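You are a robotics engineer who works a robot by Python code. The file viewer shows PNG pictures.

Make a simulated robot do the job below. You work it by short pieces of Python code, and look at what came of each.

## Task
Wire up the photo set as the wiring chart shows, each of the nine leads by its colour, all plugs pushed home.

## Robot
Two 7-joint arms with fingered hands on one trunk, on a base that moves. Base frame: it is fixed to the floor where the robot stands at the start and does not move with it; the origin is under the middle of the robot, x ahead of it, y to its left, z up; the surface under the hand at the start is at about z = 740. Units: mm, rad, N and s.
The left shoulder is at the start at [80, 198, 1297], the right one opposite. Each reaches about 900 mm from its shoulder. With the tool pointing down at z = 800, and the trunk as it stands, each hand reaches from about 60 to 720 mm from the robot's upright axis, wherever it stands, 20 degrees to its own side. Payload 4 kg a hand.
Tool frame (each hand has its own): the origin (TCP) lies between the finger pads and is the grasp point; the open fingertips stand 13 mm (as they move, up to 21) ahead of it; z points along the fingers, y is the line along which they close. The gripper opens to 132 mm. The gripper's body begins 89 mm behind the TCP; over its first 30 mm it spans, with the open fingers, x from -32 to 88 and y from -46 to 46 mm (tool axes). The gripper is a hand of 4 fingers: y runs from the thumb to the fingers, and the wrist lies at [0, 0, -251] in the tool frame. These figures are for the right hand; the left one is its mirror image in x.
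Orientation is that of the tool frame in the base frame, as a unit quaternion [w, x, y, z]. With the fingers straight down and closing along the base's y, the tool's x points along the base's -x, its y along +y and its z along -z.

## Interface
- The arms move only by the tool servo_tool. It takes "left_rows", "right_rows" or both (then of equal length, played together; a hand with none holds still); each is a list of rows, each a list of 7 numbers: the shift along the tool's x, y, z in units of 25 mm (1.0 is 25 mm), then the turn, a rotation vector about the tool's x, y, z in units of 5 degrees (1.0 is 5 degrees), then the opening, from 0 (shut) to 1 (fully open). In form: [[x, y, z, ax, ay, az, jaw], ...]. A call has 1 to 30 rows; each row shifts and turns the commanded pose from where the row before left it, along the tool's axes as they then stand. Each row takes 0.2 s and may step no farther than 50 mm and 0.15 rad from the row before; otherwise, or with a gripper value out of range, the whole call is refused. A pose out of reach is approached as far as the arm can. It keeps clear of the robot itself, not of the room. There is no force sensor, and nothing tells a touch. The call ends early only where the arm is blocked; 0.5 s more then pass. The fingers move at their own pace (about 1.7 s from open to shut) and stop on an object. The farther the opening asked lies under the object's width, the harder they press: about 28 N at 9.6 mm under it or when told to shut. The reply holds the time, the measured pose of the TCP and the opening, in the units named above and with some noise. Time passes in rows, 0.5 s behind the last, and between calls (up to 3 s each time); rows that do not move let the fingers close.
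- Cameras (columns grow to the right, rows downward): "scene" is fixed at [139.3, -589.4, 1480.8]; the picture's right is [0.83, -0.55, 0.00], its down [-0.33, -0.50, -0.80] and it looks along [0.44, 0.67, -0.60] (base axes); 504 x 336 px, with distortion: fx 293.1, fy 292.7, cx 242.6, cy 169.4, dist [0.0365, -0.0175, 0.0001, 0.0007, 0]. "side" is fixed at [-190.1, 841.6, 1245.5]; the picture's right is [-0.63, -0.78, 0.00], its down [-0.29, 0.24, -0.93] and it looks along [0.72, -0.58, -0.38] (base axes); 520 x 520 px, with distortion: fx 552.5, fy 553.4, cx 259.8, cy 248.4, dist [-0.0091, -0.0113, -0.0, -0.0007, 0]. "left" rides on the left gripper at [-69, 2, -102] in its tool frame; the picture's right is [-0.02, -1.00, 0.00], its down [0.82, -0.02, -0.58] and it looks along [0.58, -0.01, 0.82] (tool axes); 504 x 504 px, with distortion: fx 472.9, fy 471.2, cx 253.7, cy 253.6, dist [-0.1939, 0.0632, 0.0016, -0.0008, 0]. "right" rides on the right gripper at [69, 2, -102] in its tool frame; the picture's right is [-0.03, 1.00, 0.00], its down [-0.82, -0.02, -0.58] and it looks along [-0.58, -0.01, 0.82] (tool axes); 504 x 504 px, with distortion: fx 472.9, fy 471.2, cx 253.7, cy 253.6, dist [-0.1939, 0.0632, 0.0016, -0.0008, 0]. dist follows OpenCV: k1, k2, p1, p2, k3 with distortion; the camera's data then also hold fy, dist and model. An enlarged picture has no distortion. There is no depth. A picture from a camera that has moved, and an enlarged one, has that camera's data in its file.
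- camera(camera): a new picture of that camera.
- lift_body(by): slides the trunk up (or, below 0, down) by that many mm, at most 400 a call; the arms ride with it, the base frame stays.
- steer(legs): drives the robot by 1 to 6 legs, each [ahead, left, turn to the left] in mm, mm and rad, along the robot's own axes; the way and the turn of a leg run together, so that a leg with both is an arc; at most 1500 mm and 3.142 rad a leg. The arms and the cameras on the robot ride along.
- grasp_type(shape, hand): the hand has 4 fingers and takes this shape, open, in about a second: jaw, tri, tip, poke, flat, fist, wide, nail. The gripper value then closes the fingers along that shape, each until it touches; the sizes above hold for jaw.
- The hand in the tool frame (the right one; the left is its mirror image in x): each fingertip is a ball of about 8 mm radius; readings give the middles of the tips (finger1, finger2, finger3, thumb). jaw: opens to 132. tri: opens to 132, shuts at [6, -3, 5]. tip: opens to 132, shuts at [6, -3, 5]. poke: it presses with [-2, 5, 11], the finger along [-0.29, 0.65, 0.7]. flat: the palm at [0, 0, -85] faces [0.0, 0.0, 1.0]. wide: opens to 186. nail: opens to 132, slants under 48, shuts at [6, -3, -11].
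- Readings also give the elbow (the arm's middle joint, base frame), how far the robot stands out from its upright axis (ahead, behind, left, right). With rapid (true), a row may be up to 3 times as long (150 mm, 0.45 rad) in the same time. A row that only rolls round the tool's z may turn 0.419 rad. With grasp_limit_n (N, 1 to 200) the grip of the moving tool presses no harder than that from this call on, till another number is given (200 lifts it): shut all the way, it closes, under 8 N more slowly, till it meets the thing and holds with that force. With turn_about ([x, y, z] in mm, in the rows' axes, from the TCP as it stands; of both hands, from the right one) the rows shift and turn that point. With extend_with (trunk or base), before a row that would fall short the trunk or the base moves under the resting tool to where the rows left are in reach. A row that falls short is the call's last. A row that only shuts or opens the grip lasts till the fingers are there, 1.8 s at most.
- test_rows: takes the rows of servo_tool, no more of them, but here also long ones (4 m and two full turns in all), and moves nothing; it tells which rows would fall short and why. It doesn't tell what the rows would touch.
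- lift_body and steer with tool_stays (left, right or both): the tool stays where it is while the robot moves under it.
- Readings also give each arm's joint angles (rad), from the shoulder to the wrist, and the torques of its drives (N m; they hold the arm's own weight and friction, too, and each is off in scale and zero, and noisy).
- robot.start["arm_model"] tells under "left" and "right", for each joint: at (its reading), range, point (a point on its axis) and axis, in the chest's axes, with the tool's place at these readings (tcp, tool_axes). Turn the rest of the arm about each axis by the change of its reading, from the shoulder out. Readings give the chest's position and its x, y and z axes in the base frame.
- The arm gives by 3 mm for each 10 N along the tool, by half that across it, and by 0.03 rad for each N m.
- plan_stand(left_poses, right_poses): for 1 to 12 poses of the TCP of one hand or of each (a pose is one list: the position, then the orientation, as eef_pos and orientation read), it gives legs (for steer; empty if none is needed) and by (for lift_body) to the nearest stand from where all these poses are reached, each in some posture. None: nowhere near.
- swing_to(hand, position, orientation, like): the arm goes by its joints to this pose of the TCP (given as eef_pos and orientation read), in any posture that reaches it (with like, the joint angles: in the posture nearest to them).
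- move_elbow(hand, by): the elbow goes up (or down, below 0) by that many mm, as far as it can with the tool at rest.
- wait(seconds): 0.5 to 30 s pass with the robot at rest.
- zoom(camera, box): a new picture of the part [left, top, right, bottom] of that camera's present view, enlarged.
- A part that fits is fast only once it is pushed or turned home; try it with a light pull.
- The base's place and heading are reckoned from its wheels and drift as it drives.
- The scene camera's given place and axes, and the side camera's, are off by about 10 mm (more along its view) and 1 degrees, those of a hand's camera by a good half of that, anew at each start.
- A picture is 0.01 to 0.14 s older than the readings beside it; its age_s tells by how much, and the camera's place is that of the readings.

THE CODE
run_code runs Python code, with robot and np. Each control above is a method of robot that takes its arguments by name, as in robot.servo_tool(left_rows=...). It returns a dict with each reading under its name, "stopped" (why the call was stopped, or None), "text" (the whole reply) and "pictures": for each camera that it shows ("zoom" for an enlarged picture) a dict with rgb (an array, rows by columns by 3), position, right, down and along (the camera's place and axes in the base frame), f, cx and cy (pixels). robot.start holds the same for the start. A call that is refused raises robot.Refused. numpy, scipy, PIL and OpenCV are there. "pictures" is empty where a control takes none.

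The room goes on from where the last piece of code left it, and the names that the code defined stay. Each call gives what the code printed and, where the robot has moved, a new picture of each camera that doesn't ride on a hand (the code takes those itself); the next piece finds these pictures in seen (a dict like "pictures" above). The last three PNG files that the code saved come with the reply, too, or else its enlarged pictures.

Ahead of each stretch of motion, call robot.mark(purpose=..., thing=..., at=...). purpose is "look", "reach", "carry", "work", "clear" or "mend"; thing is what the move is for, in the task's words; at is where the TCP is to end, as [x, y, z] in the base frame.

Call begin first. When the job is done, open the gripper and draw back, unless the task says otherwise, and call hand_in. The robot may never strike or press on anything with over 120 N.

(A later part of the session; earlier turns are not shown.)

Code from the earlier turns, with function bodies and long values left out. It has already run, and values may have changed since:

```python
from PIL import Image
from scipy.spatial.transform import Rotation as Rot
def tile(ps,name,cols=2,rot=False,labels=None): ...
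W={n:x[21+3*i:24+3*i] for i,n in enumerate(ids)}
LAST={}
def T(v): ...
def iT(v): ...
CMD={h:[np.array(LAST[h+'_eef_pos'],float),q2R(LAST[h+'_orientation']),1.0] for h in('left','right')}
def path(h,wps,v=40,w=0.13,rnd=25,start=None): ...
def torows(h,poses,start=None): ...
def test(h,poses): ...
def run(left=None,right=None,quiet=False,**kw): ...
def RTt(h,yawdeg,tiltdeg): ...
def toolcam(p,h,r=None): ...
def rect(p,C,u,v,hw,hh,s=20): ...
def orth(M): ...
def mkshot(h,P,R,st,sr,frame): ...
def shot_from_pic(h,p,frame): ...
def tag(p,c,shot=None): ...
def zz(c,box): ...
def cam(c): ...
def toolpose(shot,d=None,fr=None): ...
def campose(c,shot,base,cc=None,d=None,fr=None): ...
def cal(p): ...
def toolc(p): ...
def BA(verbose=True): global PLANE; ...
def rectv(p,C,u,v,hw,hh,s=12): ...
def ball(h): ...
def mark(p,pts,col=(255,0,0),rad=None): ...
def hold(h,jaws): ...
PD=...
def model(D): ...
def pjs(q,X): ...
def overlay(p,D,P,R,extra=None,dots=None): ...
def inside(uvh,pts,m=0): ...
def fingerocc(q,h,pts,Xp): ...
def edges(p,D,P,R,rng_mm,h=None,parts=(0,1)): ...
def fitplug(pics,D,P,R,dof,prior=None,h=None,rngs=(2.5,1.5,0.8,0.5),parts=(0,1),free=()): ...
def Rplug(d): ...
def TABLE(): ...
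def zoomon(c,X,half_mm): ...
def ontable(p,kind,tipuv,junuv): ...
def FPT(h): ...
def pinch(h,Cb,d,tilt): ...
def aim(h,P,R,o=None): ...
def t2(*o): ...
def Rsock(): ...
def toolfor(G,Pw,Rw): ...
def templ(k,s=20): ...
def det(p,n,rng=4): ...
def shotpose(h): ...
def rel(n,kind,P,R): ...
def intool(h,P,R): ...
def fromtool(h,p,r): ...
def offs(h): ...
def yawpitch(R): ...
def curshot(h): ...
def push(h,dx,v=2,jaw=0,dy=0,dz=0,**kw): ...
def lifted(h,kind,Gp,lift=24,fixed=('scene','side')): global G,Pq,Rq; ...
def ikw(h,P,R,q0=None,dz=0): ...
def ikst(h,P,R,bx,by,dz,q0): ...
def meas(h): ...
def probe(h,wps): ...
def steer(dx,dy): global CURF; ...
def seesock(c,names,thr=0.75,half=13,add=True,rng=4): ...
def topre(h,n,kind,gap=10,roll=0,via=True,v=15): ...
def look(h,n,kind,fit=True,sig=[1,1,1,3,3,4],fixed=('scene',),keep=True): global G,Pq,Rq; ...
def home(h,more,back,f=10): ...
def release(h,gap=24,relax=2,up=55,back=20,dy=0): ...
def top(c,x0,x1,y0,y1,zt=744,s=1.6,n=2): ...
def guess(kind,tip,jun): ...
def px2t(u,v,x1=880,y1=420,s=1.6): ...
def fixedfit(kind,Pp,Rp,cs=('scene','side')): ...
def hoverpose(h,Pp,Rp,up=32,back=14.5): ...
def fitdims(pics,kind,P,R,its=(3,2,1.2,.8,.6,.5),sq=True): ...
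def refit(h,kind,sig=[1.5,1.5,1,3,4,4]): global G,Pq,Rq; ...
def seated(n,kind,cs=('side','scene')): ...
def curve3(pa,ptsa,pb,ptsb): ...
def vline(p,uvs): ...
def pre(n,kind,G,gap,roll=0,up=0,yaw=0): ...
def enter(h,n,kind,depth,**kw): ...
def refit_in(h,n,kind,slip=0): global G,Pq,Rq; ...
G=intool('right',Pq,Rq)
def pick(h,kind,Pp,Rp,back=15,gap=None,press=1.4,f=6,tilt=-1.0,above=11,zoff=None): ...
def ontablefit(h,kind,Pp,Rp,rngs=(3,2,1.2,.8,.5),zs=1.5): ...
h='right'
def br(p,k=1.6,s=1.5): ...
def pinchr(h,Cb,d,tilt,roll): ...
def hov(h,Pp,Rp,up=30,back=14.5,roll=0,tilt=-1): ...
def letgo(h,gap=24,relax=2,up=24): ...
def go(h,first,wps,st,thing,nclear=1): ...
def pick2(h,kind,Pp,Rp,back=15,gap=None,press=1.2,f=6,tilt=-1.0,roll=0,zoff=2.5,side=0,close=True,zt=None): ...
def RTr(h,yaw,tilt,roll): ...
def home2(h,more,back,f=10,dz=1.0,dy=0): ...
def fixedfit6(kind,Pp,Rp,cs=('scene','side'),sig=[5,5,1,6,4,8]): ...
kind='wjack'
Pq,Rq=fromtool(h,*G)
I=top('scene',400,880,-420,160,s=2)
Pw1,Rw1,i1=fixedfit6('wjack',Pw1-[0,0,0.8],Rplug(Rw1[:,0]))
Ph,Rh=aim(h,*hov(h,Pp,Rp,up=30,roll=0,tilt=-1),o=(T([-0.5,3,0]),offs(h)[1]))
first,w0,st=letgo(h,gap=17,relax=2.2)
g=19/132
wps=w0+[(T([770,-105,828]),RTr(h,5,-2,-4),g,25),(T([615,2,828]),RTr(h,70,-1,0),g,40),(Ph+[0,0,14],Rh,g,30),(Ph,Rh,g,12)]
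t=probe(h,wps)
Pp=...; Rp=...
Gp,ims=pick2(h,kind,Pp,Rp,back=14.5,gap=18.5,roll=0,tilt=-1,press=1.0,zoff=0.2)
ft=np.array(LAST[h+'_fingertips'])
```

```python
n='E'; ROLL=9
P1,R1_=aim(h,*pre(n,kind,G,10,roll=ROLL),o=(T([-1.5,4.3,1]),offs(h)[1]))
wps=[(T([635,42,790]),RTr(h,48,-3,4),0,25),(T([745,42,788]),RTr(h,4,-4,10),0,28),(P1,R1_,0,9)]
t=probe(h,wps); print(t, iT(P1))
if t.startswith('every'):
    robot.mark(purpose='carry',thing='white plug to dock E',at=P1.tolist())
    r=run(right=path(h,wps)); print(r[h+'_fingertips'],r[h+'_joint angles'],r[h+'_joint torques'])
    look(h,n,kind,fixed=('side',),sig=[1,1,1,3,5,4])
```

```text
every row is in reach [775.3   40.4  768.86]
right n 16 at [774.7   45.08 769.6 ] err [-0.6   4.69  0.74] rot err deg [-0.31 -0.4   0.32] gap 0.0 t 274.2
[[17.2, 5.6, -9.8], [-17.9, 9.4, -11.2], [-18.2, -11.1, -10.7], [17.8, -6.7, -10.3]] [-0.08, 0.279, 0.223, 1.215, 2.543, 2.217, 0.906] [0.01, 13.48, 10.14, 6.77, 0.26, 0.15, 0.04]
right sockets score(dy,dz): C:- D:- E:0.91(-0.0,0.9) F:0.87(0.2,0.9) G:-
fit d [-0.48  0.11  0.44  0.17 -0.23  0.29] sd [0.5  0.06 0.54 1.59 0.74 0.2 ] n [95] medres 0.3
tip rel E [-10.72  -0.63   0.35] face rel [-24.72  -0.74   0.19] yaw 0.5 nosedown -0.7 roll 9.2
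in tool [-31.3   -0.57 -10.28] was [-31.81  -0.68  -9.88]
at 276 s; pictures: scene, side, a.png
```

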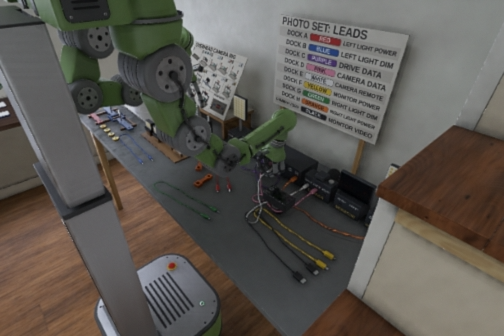

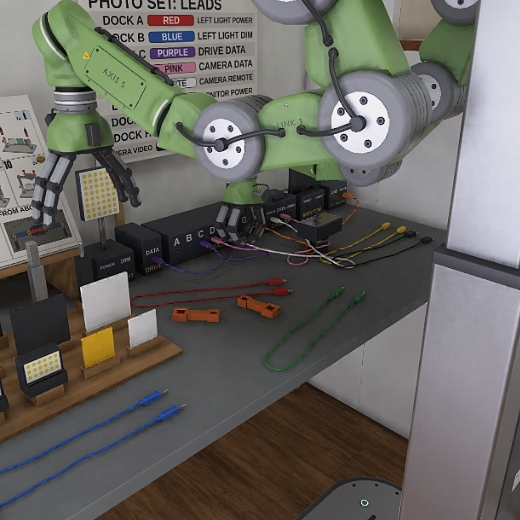

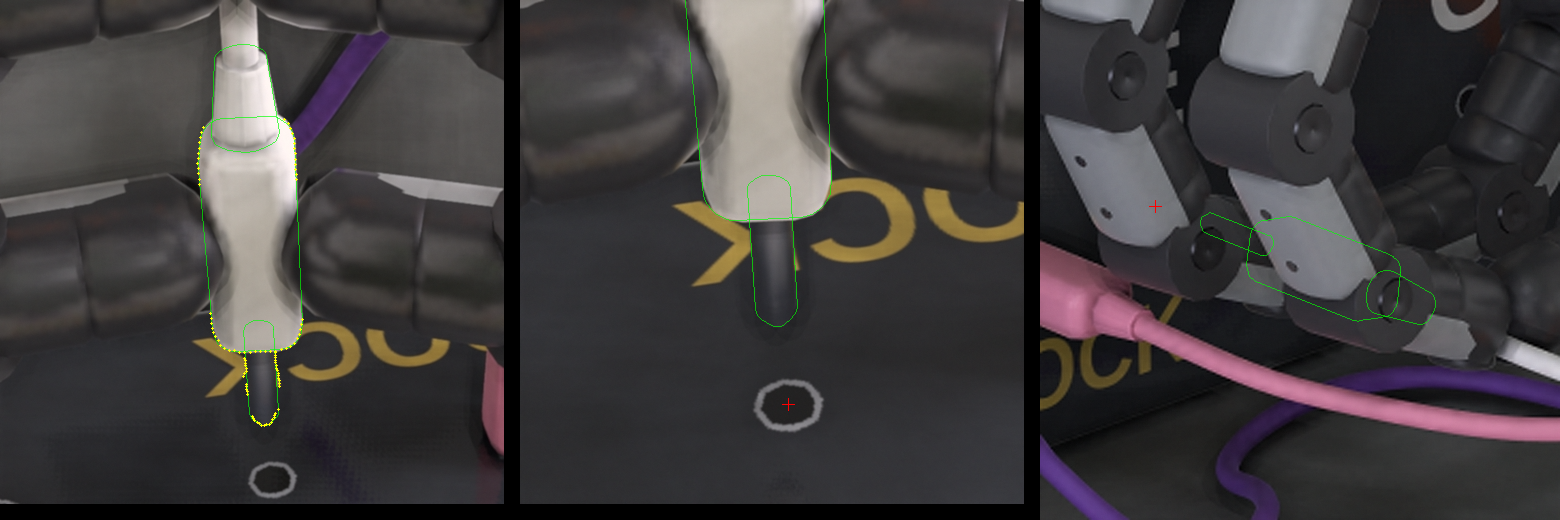

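```python
ims=enter(h,n,kind,8,roll=ROLL); tile([ims[0],br(zoomon(h,W[n],13),1.8,1),zoomon('side',W[n]-25*Rsock()[:,0],35)],'a.png',cols=3)
```

```text
right n 9 at [791.86  46.54 769.3 ] err [-2.1   5.23  0.26] rot err deg [-0.1  -0.2   0.07] gap 0.0 t 278.3
tq [-0.03, 16.42, 12.26, 7.18, 0.23, -0.33, -0.05] [[17.2, 5.6, -9.8], [-17.9, 9.4, -11.2], [-18.2, -11.1, -10.7], [17.8, -6.7, -10.3]]
tip rel E [ 7.04  0.36 -0.42] face rel [-6.96  0.42 -0.37] yaw -0.2 nosedown 0.2 roll 9.2
at 278 s; pictures: scene, side, a.png
```

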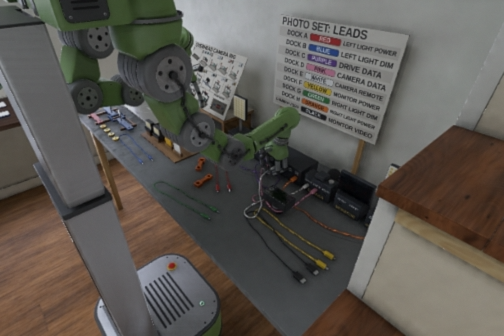

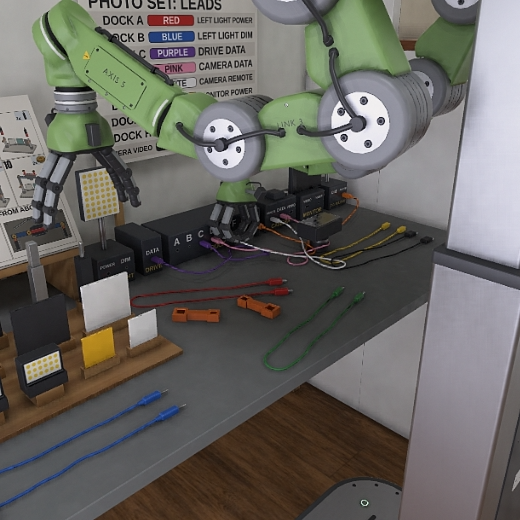

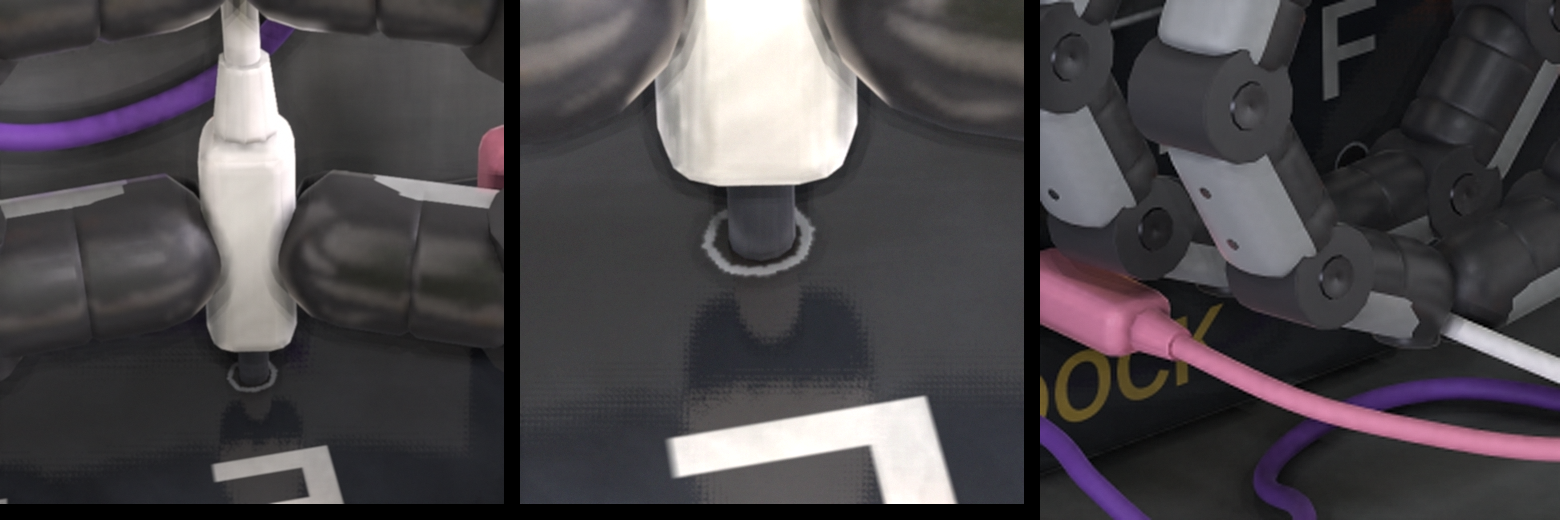

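```python
ims=home2(h,12,9,f=8,dz=0.7); tile(ims+seated(n,kind),'a.png',cols=2)
I=top('scene',400,880,-420,160,s=2); I.save('b.png')
```

```text
right n 7 at [798.27  45.34 769.5 ] err [-7.69  4.07 -0.24] rot err deg [-0.1  -0.08  0.08] gap 0.0 t 279.9
[[17.2, 5.6, -9.8], [-17.9, 9.4, -11.2], [-18.2, -11.1, -10.7], [17.8, -6.7, -10.3]] tq [1.07, 21.72, 14.52, 8.61, 0.05, -1.9, 0.04]
right n 5 at [797.9   46.59 771.3 ] err [0.94 5.29 2.26] rot err deg [-0.22 -0.44  0.28] gap 0.0 t 281.0
[[17.2, 5.6, -9.8], [-17.9, 9.4, -11.2], [-18.2, -11.1, -10.7], [17.8, -6.7, -10.3]] tq [-0.35, 15.12, 10.15, 6.17, 0.3, 0.7, -0.02]
at 281 s; pictures: scene, side, a.png, b.png
```

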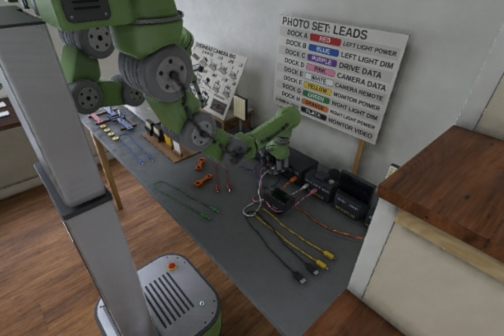

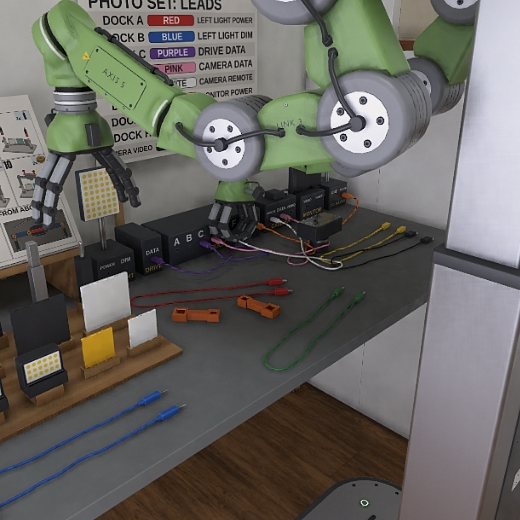

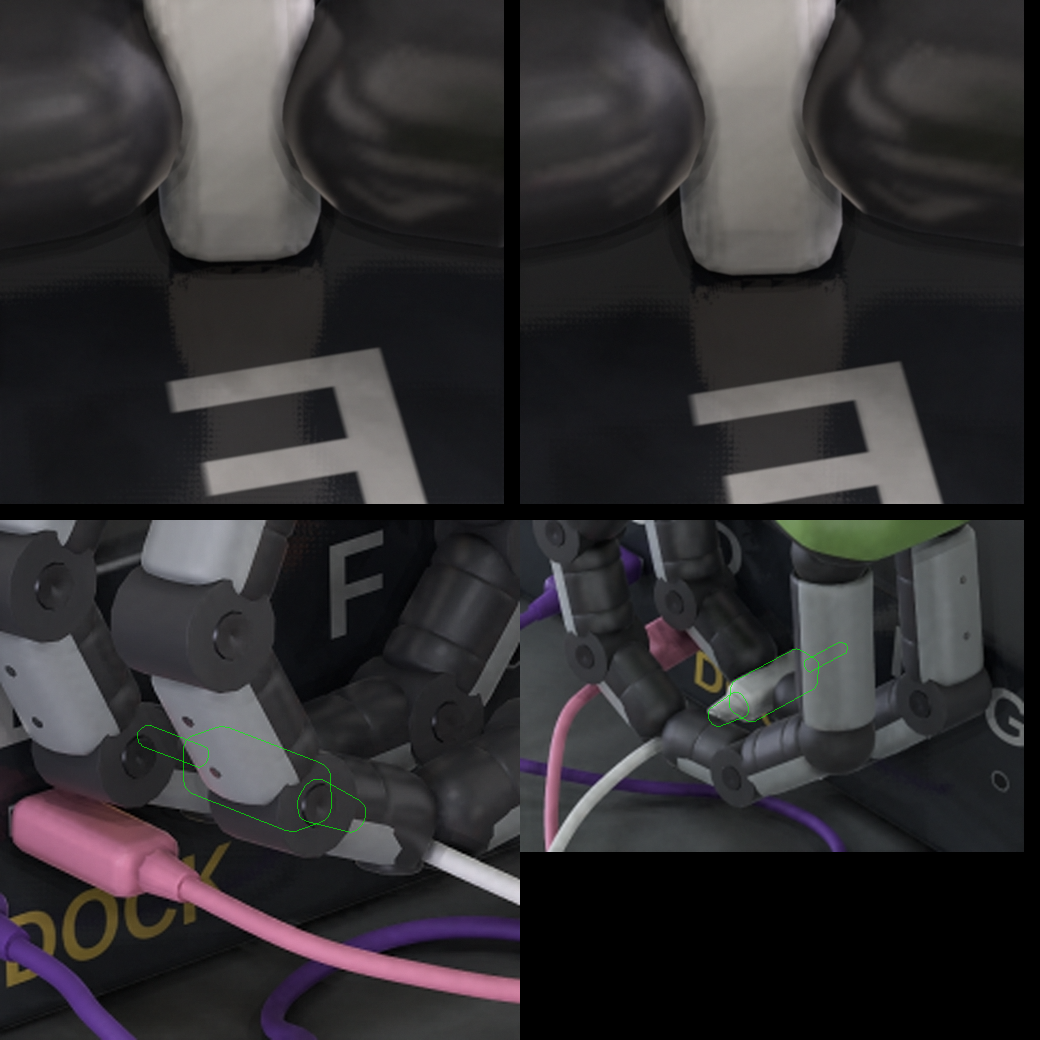

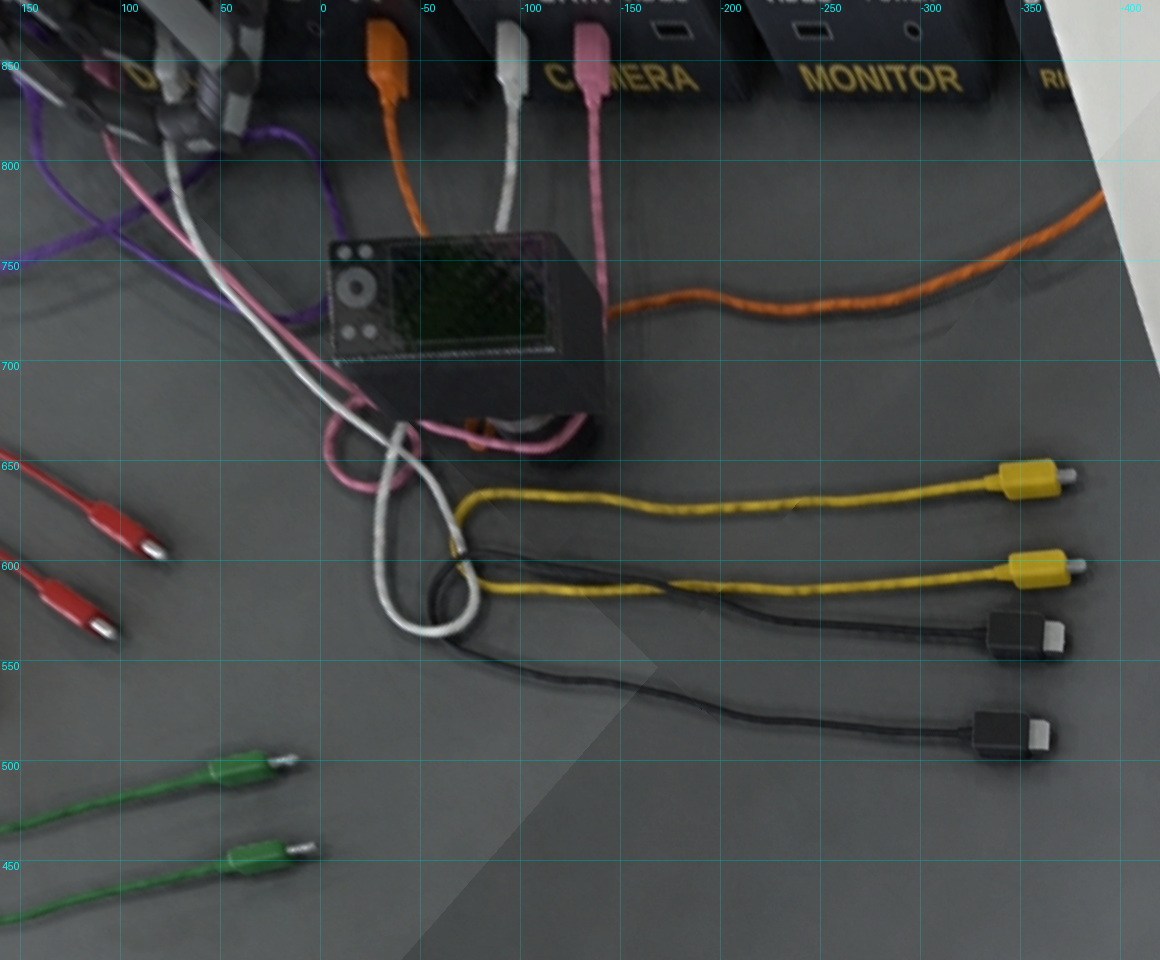

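```python
PD['hdmi'].update(chroma=False,pol=-1)
a=zoomon('scene',T([560,-345,745]),62); b=zoomon('side',T([560,-345,745]),62)
Pk1,Rk1=guess('hdmi',(562,-372),(565,-324)); Pk2,Rk2=guess('hdmi',(512,-365),(514,-317))
print(iT(Pk1),iT(Pk2))
tile([br(dict(rgb=overlay(p,PD['hdmi'],Pk1,Rk1)),2,1.6) for p in(a,b)],'a.png')
```

```text
[ 562.75 -359.98  745.64] [ 512.5  -352.99  745.64]
at 281 s; pictures: a.png
```

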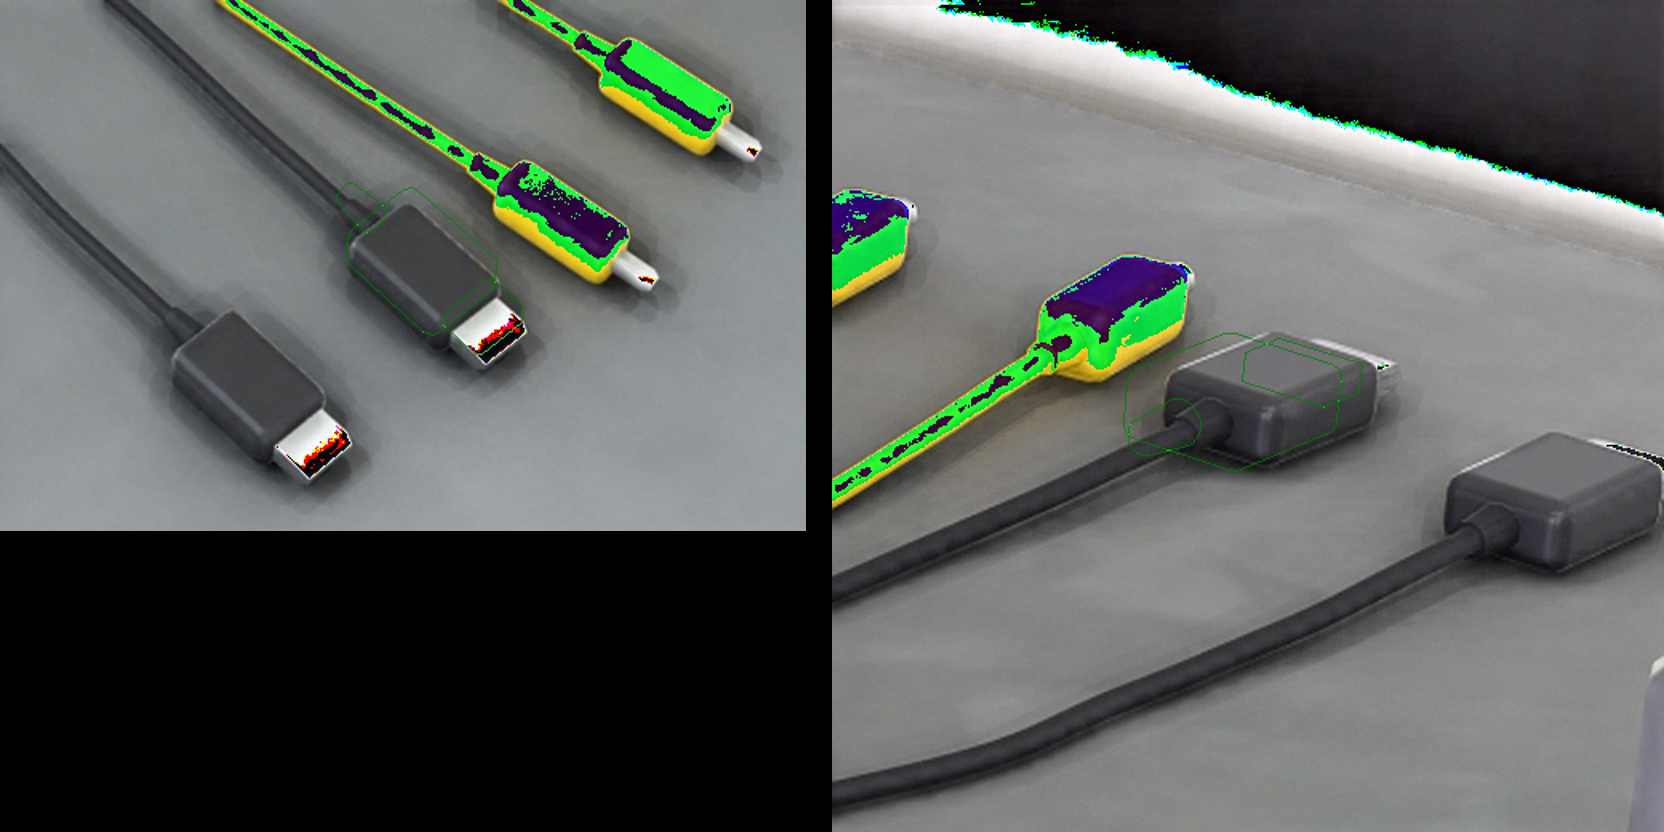

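```python
def br(p,k=1.6,s=1.5):
    a=p['rgb'] if isinstance(p,dict) else p
    im=Image.fromarray(np.clip(np.asarray(a).astype(float)*k,0,255).astype(np.uint8)); return np.array(im.resize((int(im.width*s),int(im.height*s)),Image.BICUBIC))
PD['hdmi'].update(L=28.,r=2.0)
Pk1=Pk1+T([-1,-4,0]); Pk2=Pk2+T([-1,-4,0])
Pk1,Rk1,_=fixedfit('hdmi',Pk1,Rk1); Pk2,Rk2,_=fixedfit('hdmi',Pk2,Rk2)
i1=fitdims([zoomon(c,Pk1-10*Rk1[:,0],32) for c in('scene','side')],'hdmi',Pk1,Rk1,its=(2,1.5,1,.8,.6),sq=False)
Py2,Ry2=guess('barrel',(597,-383),(594,-336)); Py2,Ry2,i2=fixedfit('barrel',Py2,Ry2)
Py1,Ry1=guess('barrel',(642,-378),(638,-332)); Py1,Ry1,i3=fixedfit('barrel',Py1,Ry1)
tile([br(i,1.8,1.3) for i in i1+i2],'a.png')
```

```text
fit d [ 0.68 -3.34  0.   -0.    0.    0.18] sd [0.11 0.14 0.01 0.01 0.01 0.54] n [113, 127] medres 0.79
plug [ 558.37 -364.44  745.64] yaw -93.2 nosedown 0.0 roll -0.0
fit d [ 0.37 -1.83  0.   -0.    0.    1.69] sd [0.11 0.13 0.01 0.01 0.01 0.46] n [114, 130] medres 0.73
plug [ 509.65 -357.28  745.64] yaw -90.5 nosedown 0.0 roll -0.0
hdmi {'L': 27.98, 'Wd': 18.76, 'H': 11.69, 'r': 2.0, 'ml': 10.29, 'mw': 13.99, 'mh': 4.5, 'round': 0.0, 'chroma': 0.0, 'pol': -1.0} [ 559.2  -364.82  745.98] yaw -92.3 nosedown 0.0 roll -0.0
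fit d [ 1.67 -1.48 -0.    0.   -0.    0.99] sd [0.09 0.11 0.01 0.01 0.01 0.41] n [124, 53] medres 0.22
plug [ 594.99 -374.73  746.14] yaw -85.1 nosedown -0.0 roll -0.0
fit d [ 1.39 -1.45 -0.    0.   -0.   -0.03] sd [0.09 0.12 0.01 0.01 0.01 0.43] n [125, 54] medres 0.24
plug [ 639.84 -369.96  746.14] yaw -84.8 nosedown -0.0 roll 0.0
at 281 s; pictures: a.png
```

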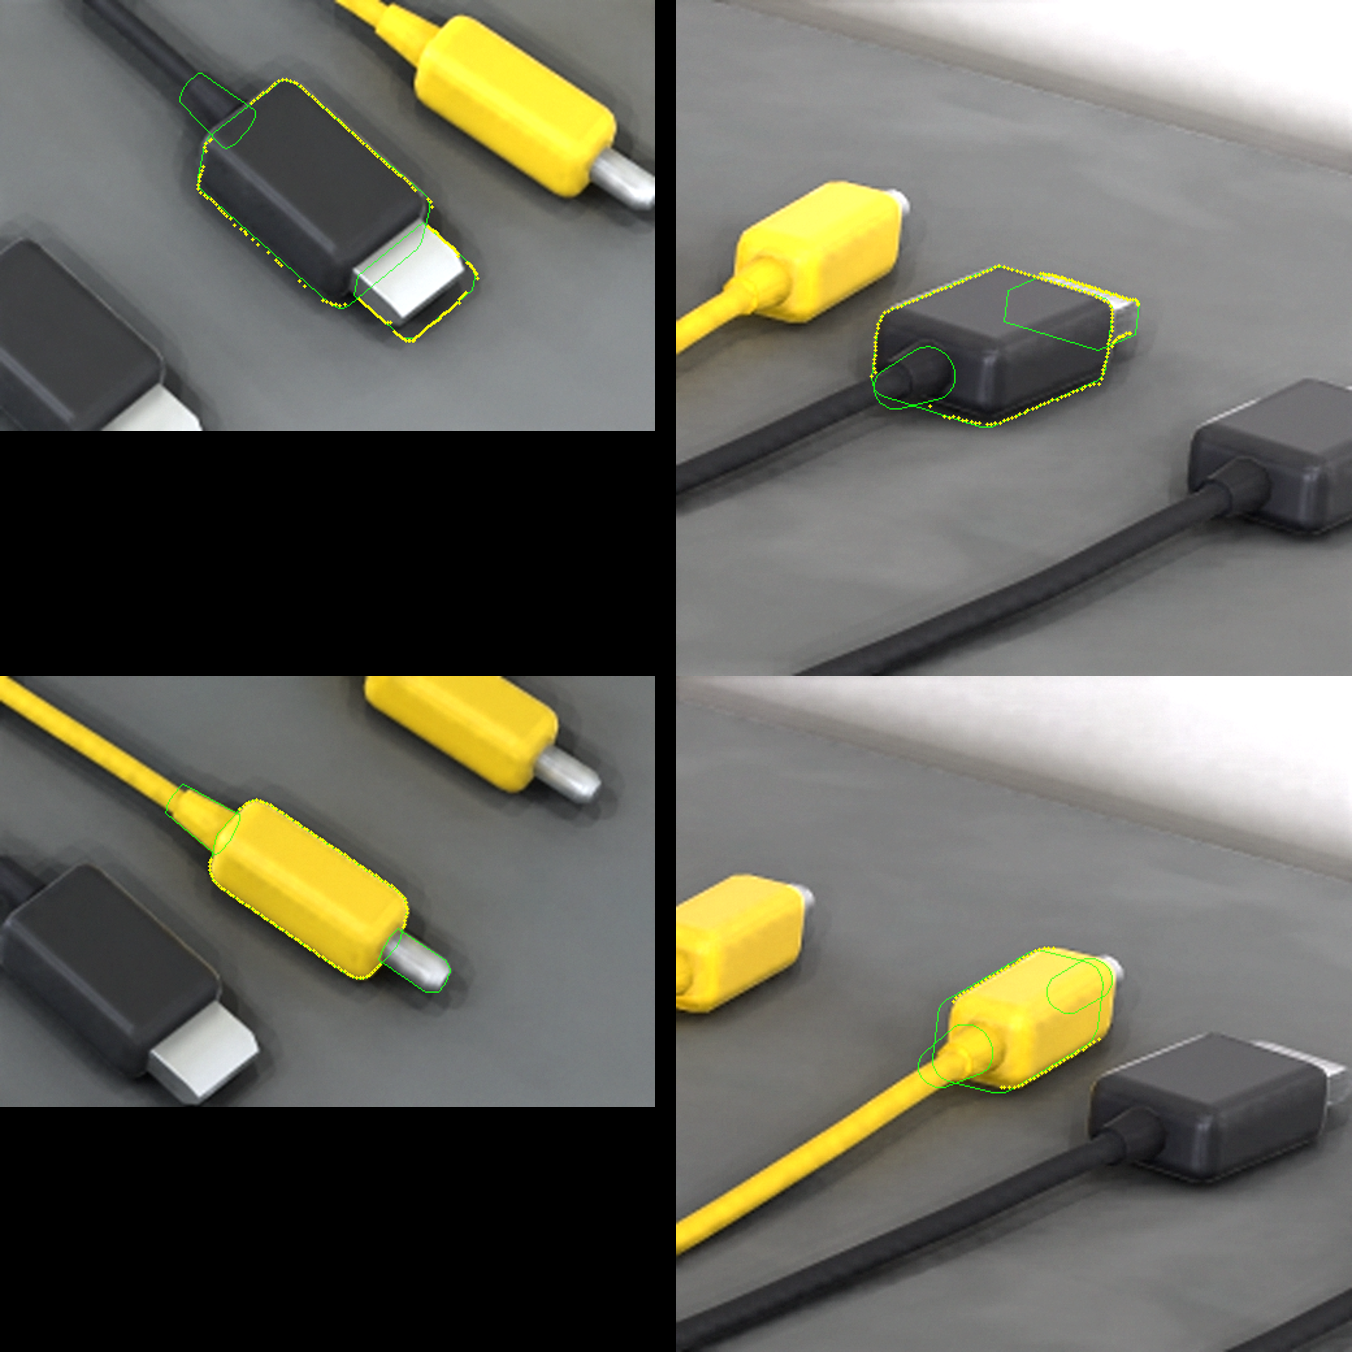

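```python
kind='hdmi'; PD['hdmi'].update(L=28.,Wd=19.,H=11.,ml=10.)
Pp,Rp=T([559.2,-364.8,745.6]),Rplug(T([np.cos(np.radians(-92.3)),np.sin(np.radians(-92.3)),0]))
Ph,Rh=aim(h,*hov(h,Pp,Rp,up=28,back=36,roll=0,tilt=0.5),o=(T([0.5,2.5,2]),offs(h)[1]))
first,w0,st=letgo(h,gap=16,relax=2.2); g=16/132
wps=w0+[(T([762,25,832]),RTr(h,-5,-2,5),g,28),(T([590,-250,832]),RTr(h,-80,0,0),g,45),(Ph+[0,0,14],Rh,g,35),(Ph,Rh,g,12)]
t=probe(h,wps); print(t)
if t.startswith('every'):
    robot.mark(purpose='clear',thing='white plug in dock E',at=w0[0][0].tolist()); r=run(right=first,quiet=True)
    robot.mark(purpose='reach',thing='far plug of the black lead',at=Ph.tolist())
    r=run(right=path(h,wps,start=st)); print(r[h+'_joint torques'],r[h+'_joint angles'],r[h+'_fingertips'])
    Pp,Rp,ims=ontablefit(h,kind,Pp,Rp)
    tile([br(ims[0],1.8,1),cam(h)]+seated('E','wjack'),'a.png',cols=2)
```

```text
every row is in reach
right n 20 at [ 560.12 -309.71  764.6 ] err [-0.74  3.73  2.36] rot err deg [-0.51 -0.08  0.27] gap 16.5 t 286.6
[-0.27, 7.97, 8.98, 6.84, -0.04, -0.08, 0.04] [0.855, -0.068, 0.227, 1.677, 2.278, 2.314, 1.477] [[18.5, 16.5, -11.5], [-18.5, 15.5, -10.4], [-17.6, -16.1, -11.3], [17.6, -15.2, -10.7]]
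fit d [-4.27 -1.93  0.    0.    0.   -1.67] sd [0.07 0.05 0.01 0.01 0.01 0.19] n [164] medres 0.3
fit d [-0.97  0.03  0.93 -0.    0.   -0.09] sd [0.42 0.05 0.41 0.01 0.01 0.18] n [158] medres 0.17
plug [ 557.53 -359.49  746.57] yaw -93.8 nosedown 0.0 roll -0.0 bench seems at 741.1
at 287 s; pictures: scene, side, a.png
```

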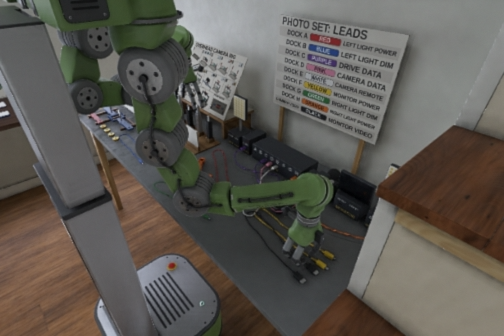

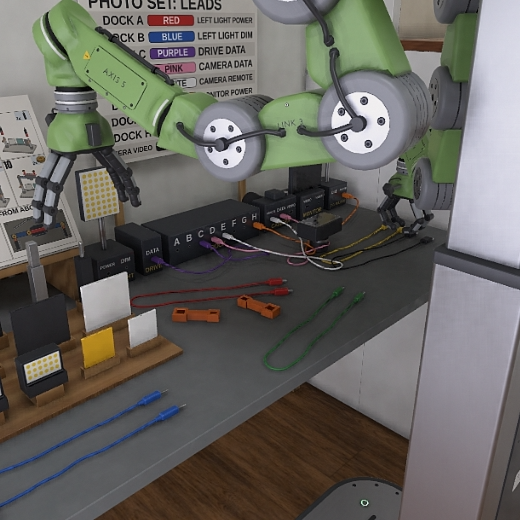

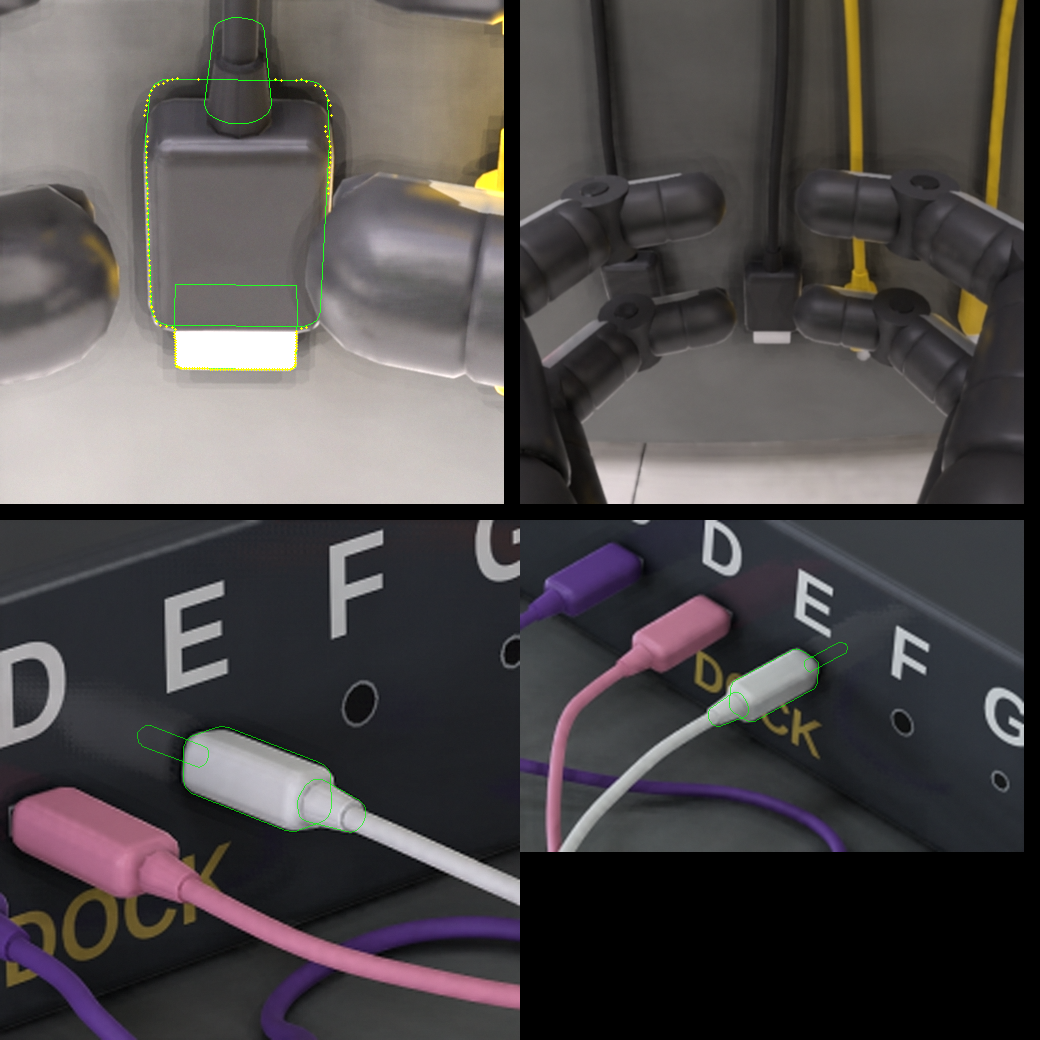

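```python
PD['hdmi'].update(L=26.,Wd=18.6,H=11.,ml=9.3,r=2.0)
pz=zoomon(h,Pp-10*Rp[:,0],24)
Pt,Rt,ims=fitplug([pz],PD[kind],Pp+0.7*Rp[:,0],Rp,[2,2,.5,.01,.01,2],h=h,rngs=(.5,.4,.4)); print(iT(Pt),yawpitch(Rt))
tile([br(pz,2.2,1.7),br(ims[0],2.2,1.7)],'a.png')
```

```text
fit d [-0.05 -0.07  0.08  0.    0.    0.49] sd [0.37 0.05 0.36 0.01 0.01 0.22] n [169] medres 0.21
[ 557.42 -360.14  746.65] yaw -93.4 nosedown 0.0 roll 0.0
at 287 s; pictures: a.png
```

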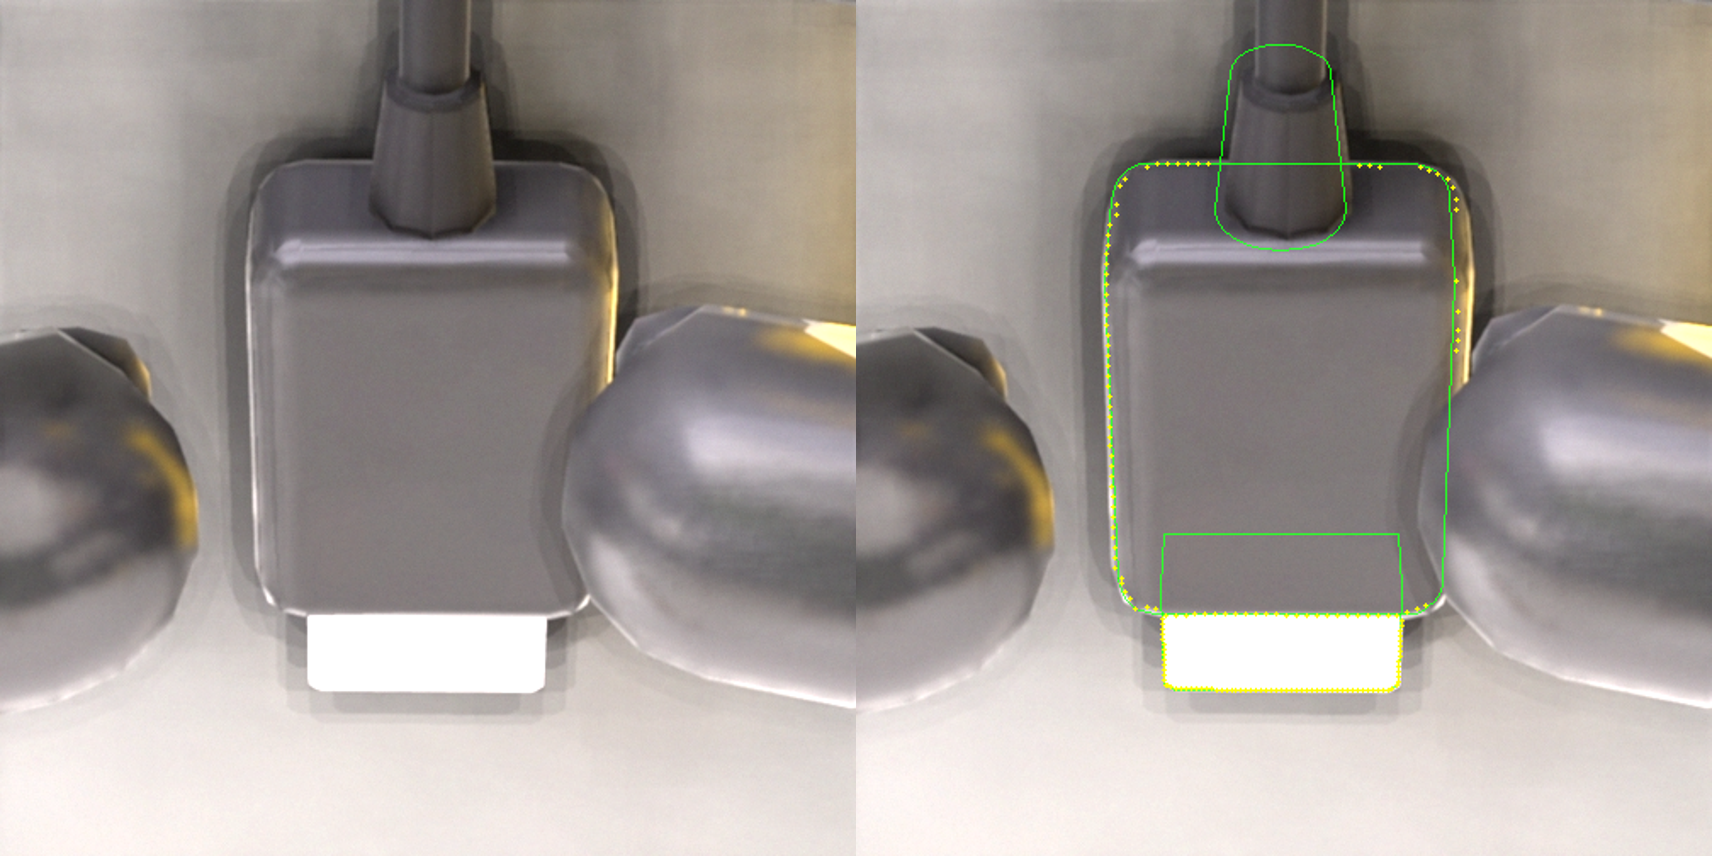

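```python
PD['hdmi'].update(L=26.3,Wd=20.,H=11.,ml=9.3,r=2.4,pol=1)
Pp,Rp,ims=fitplug([pz],PD[kind],Pt,Rt@Rot.from_rotvec([0,0,np.radians(-1.2)]).as_matrix(),[2,2,.5,.01,.01,2],h=h,rngs=(.7,.5,.4)); print(iT(Pp),yawpitch(Rp),offs(h)[0])
robot.mark(purpose='reach',thing='far plug of the black lead',at=(Pp-52*Rp[:,0]).tolist())
Gp,i2=pick2(h,kind,Pp,Rp,back=34.8,gap=12.5,roll=0,tilt=0.5,press=1.0,zoff=1.8,close=False); print(Gp[0])
tile([br(ims[0],2,1),br(zoomon(h,Pp-40*Rp[:,0],45),1.8,1),br(zoomon('side',Pp-35*Rp[:,0],45),1.6,1),br(zoomon('scene',Pp-35*Rp[:,0],45),1.8,1)],'a.png',cols=2)
```

```text
fit d [ 0.04  0.1  -0.1  -0.   -0.    0.6 ] sd [0.27 0.05 0.27 0.01 0.01 0.18] n [160] medres 0.16
[ 557.51 -360.19  746.55] yaw -94.0 nosedown 0.0 roll 0.0 [-2.59  2.83  2.36]
cmd [ 563.62 -310.72  734.14]
right n 5 at [ 562.67 -307.58  738.  ] err [-0.95  3.14  3.86] rot err deg [-0.27 -0.33  0.2 ] gap 11.7 t 288.0
[[17.9, 13.9, -11.2], [-18.6, 13.5, -11.5], [-17.4, -14.3, -11.8], [17.4, -13.9, -11.3]] [0.21, 7.96, 8.19, 6.54, 0.09, 0.02, 0.06] ball z 749.7
[-52.78  -0.    -9.15]
at 288 s; pictures: scene, side, a.png
```

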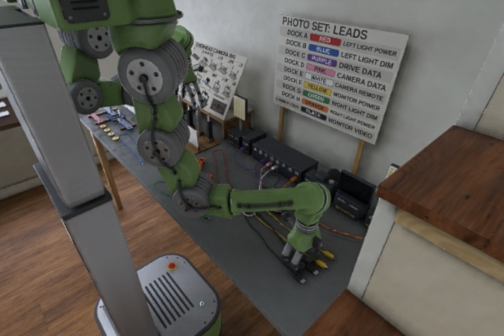

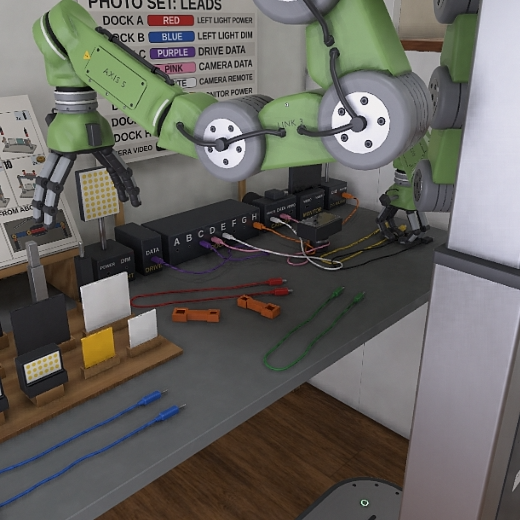

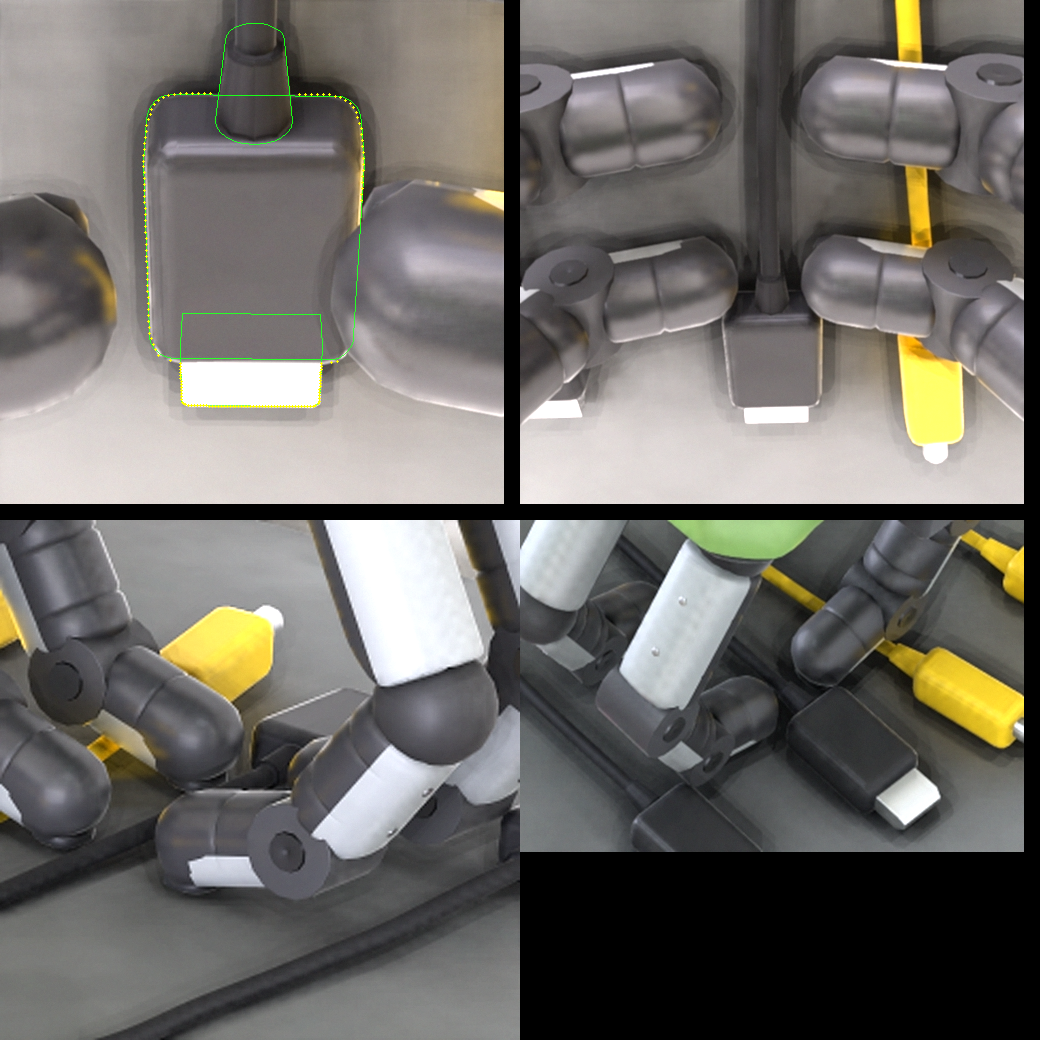

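```python
r=run(right=hold(h,[0,0,0,0]),quiet=True,grasp_limit_n=6); print(r[h+'_fingertips'],r[h+'_joint torques'])
a=br(zoomon(h,Pp-35*Rp[:,0],40),1.8,1); b=br(zoomon('scene',Pp-30*Rp[:,0],40),1.8,1)
robot.mark(purpose='carry',thing='far plug of the black lead',at=(CMD[h][0]+[0,0,20]).tolist())
P,R,_=CMD[h]; r=run(right=path(h,[(P+[0,0,20],R,0)],v=7)); print(r[h+'_fingertips'])
Pq,Rq=fromtool(h,*Gp)
tile([a,b,br(overlay(zoomon(h,Pq-12*Rq[:,0],30),PD[kind],Pq,Rq),1.8,1),br(overlay(zoomon('scene',Pq-12*Rq[:,0],35),PD[kind],Pq,Rq),1.8,1),br(overlay(zoomon('side',Pq-12*Rq[:,0],35),PD[kind],Pq,Rq),1.6,1)],'a.png',cols=3)
```

```text
[[18.2, 5.4, -9.3], [-18.2, 7.9, -10.4], [-17.5, -8.1, -10.5], [17.8, -7.1, -8.5]] [-0.18, 7.25, 7.28, 5.92, -0.21, -0.18, 0.04]
right n 5 at [ 562.5  -307.26  757.3 ] err [-1.12  3.46  3.16] rot err deg [-0.36 -0.41  0.2 ] gap 0.0 t 290.8
[[18.2, 5.4, -9.3], [-18.6, 8.3, -11.0], [-18.0, -6.8, -10.2], [17.9, -6.6, -9.8]]
at 291 s; pictures: scene, side, a.png
```

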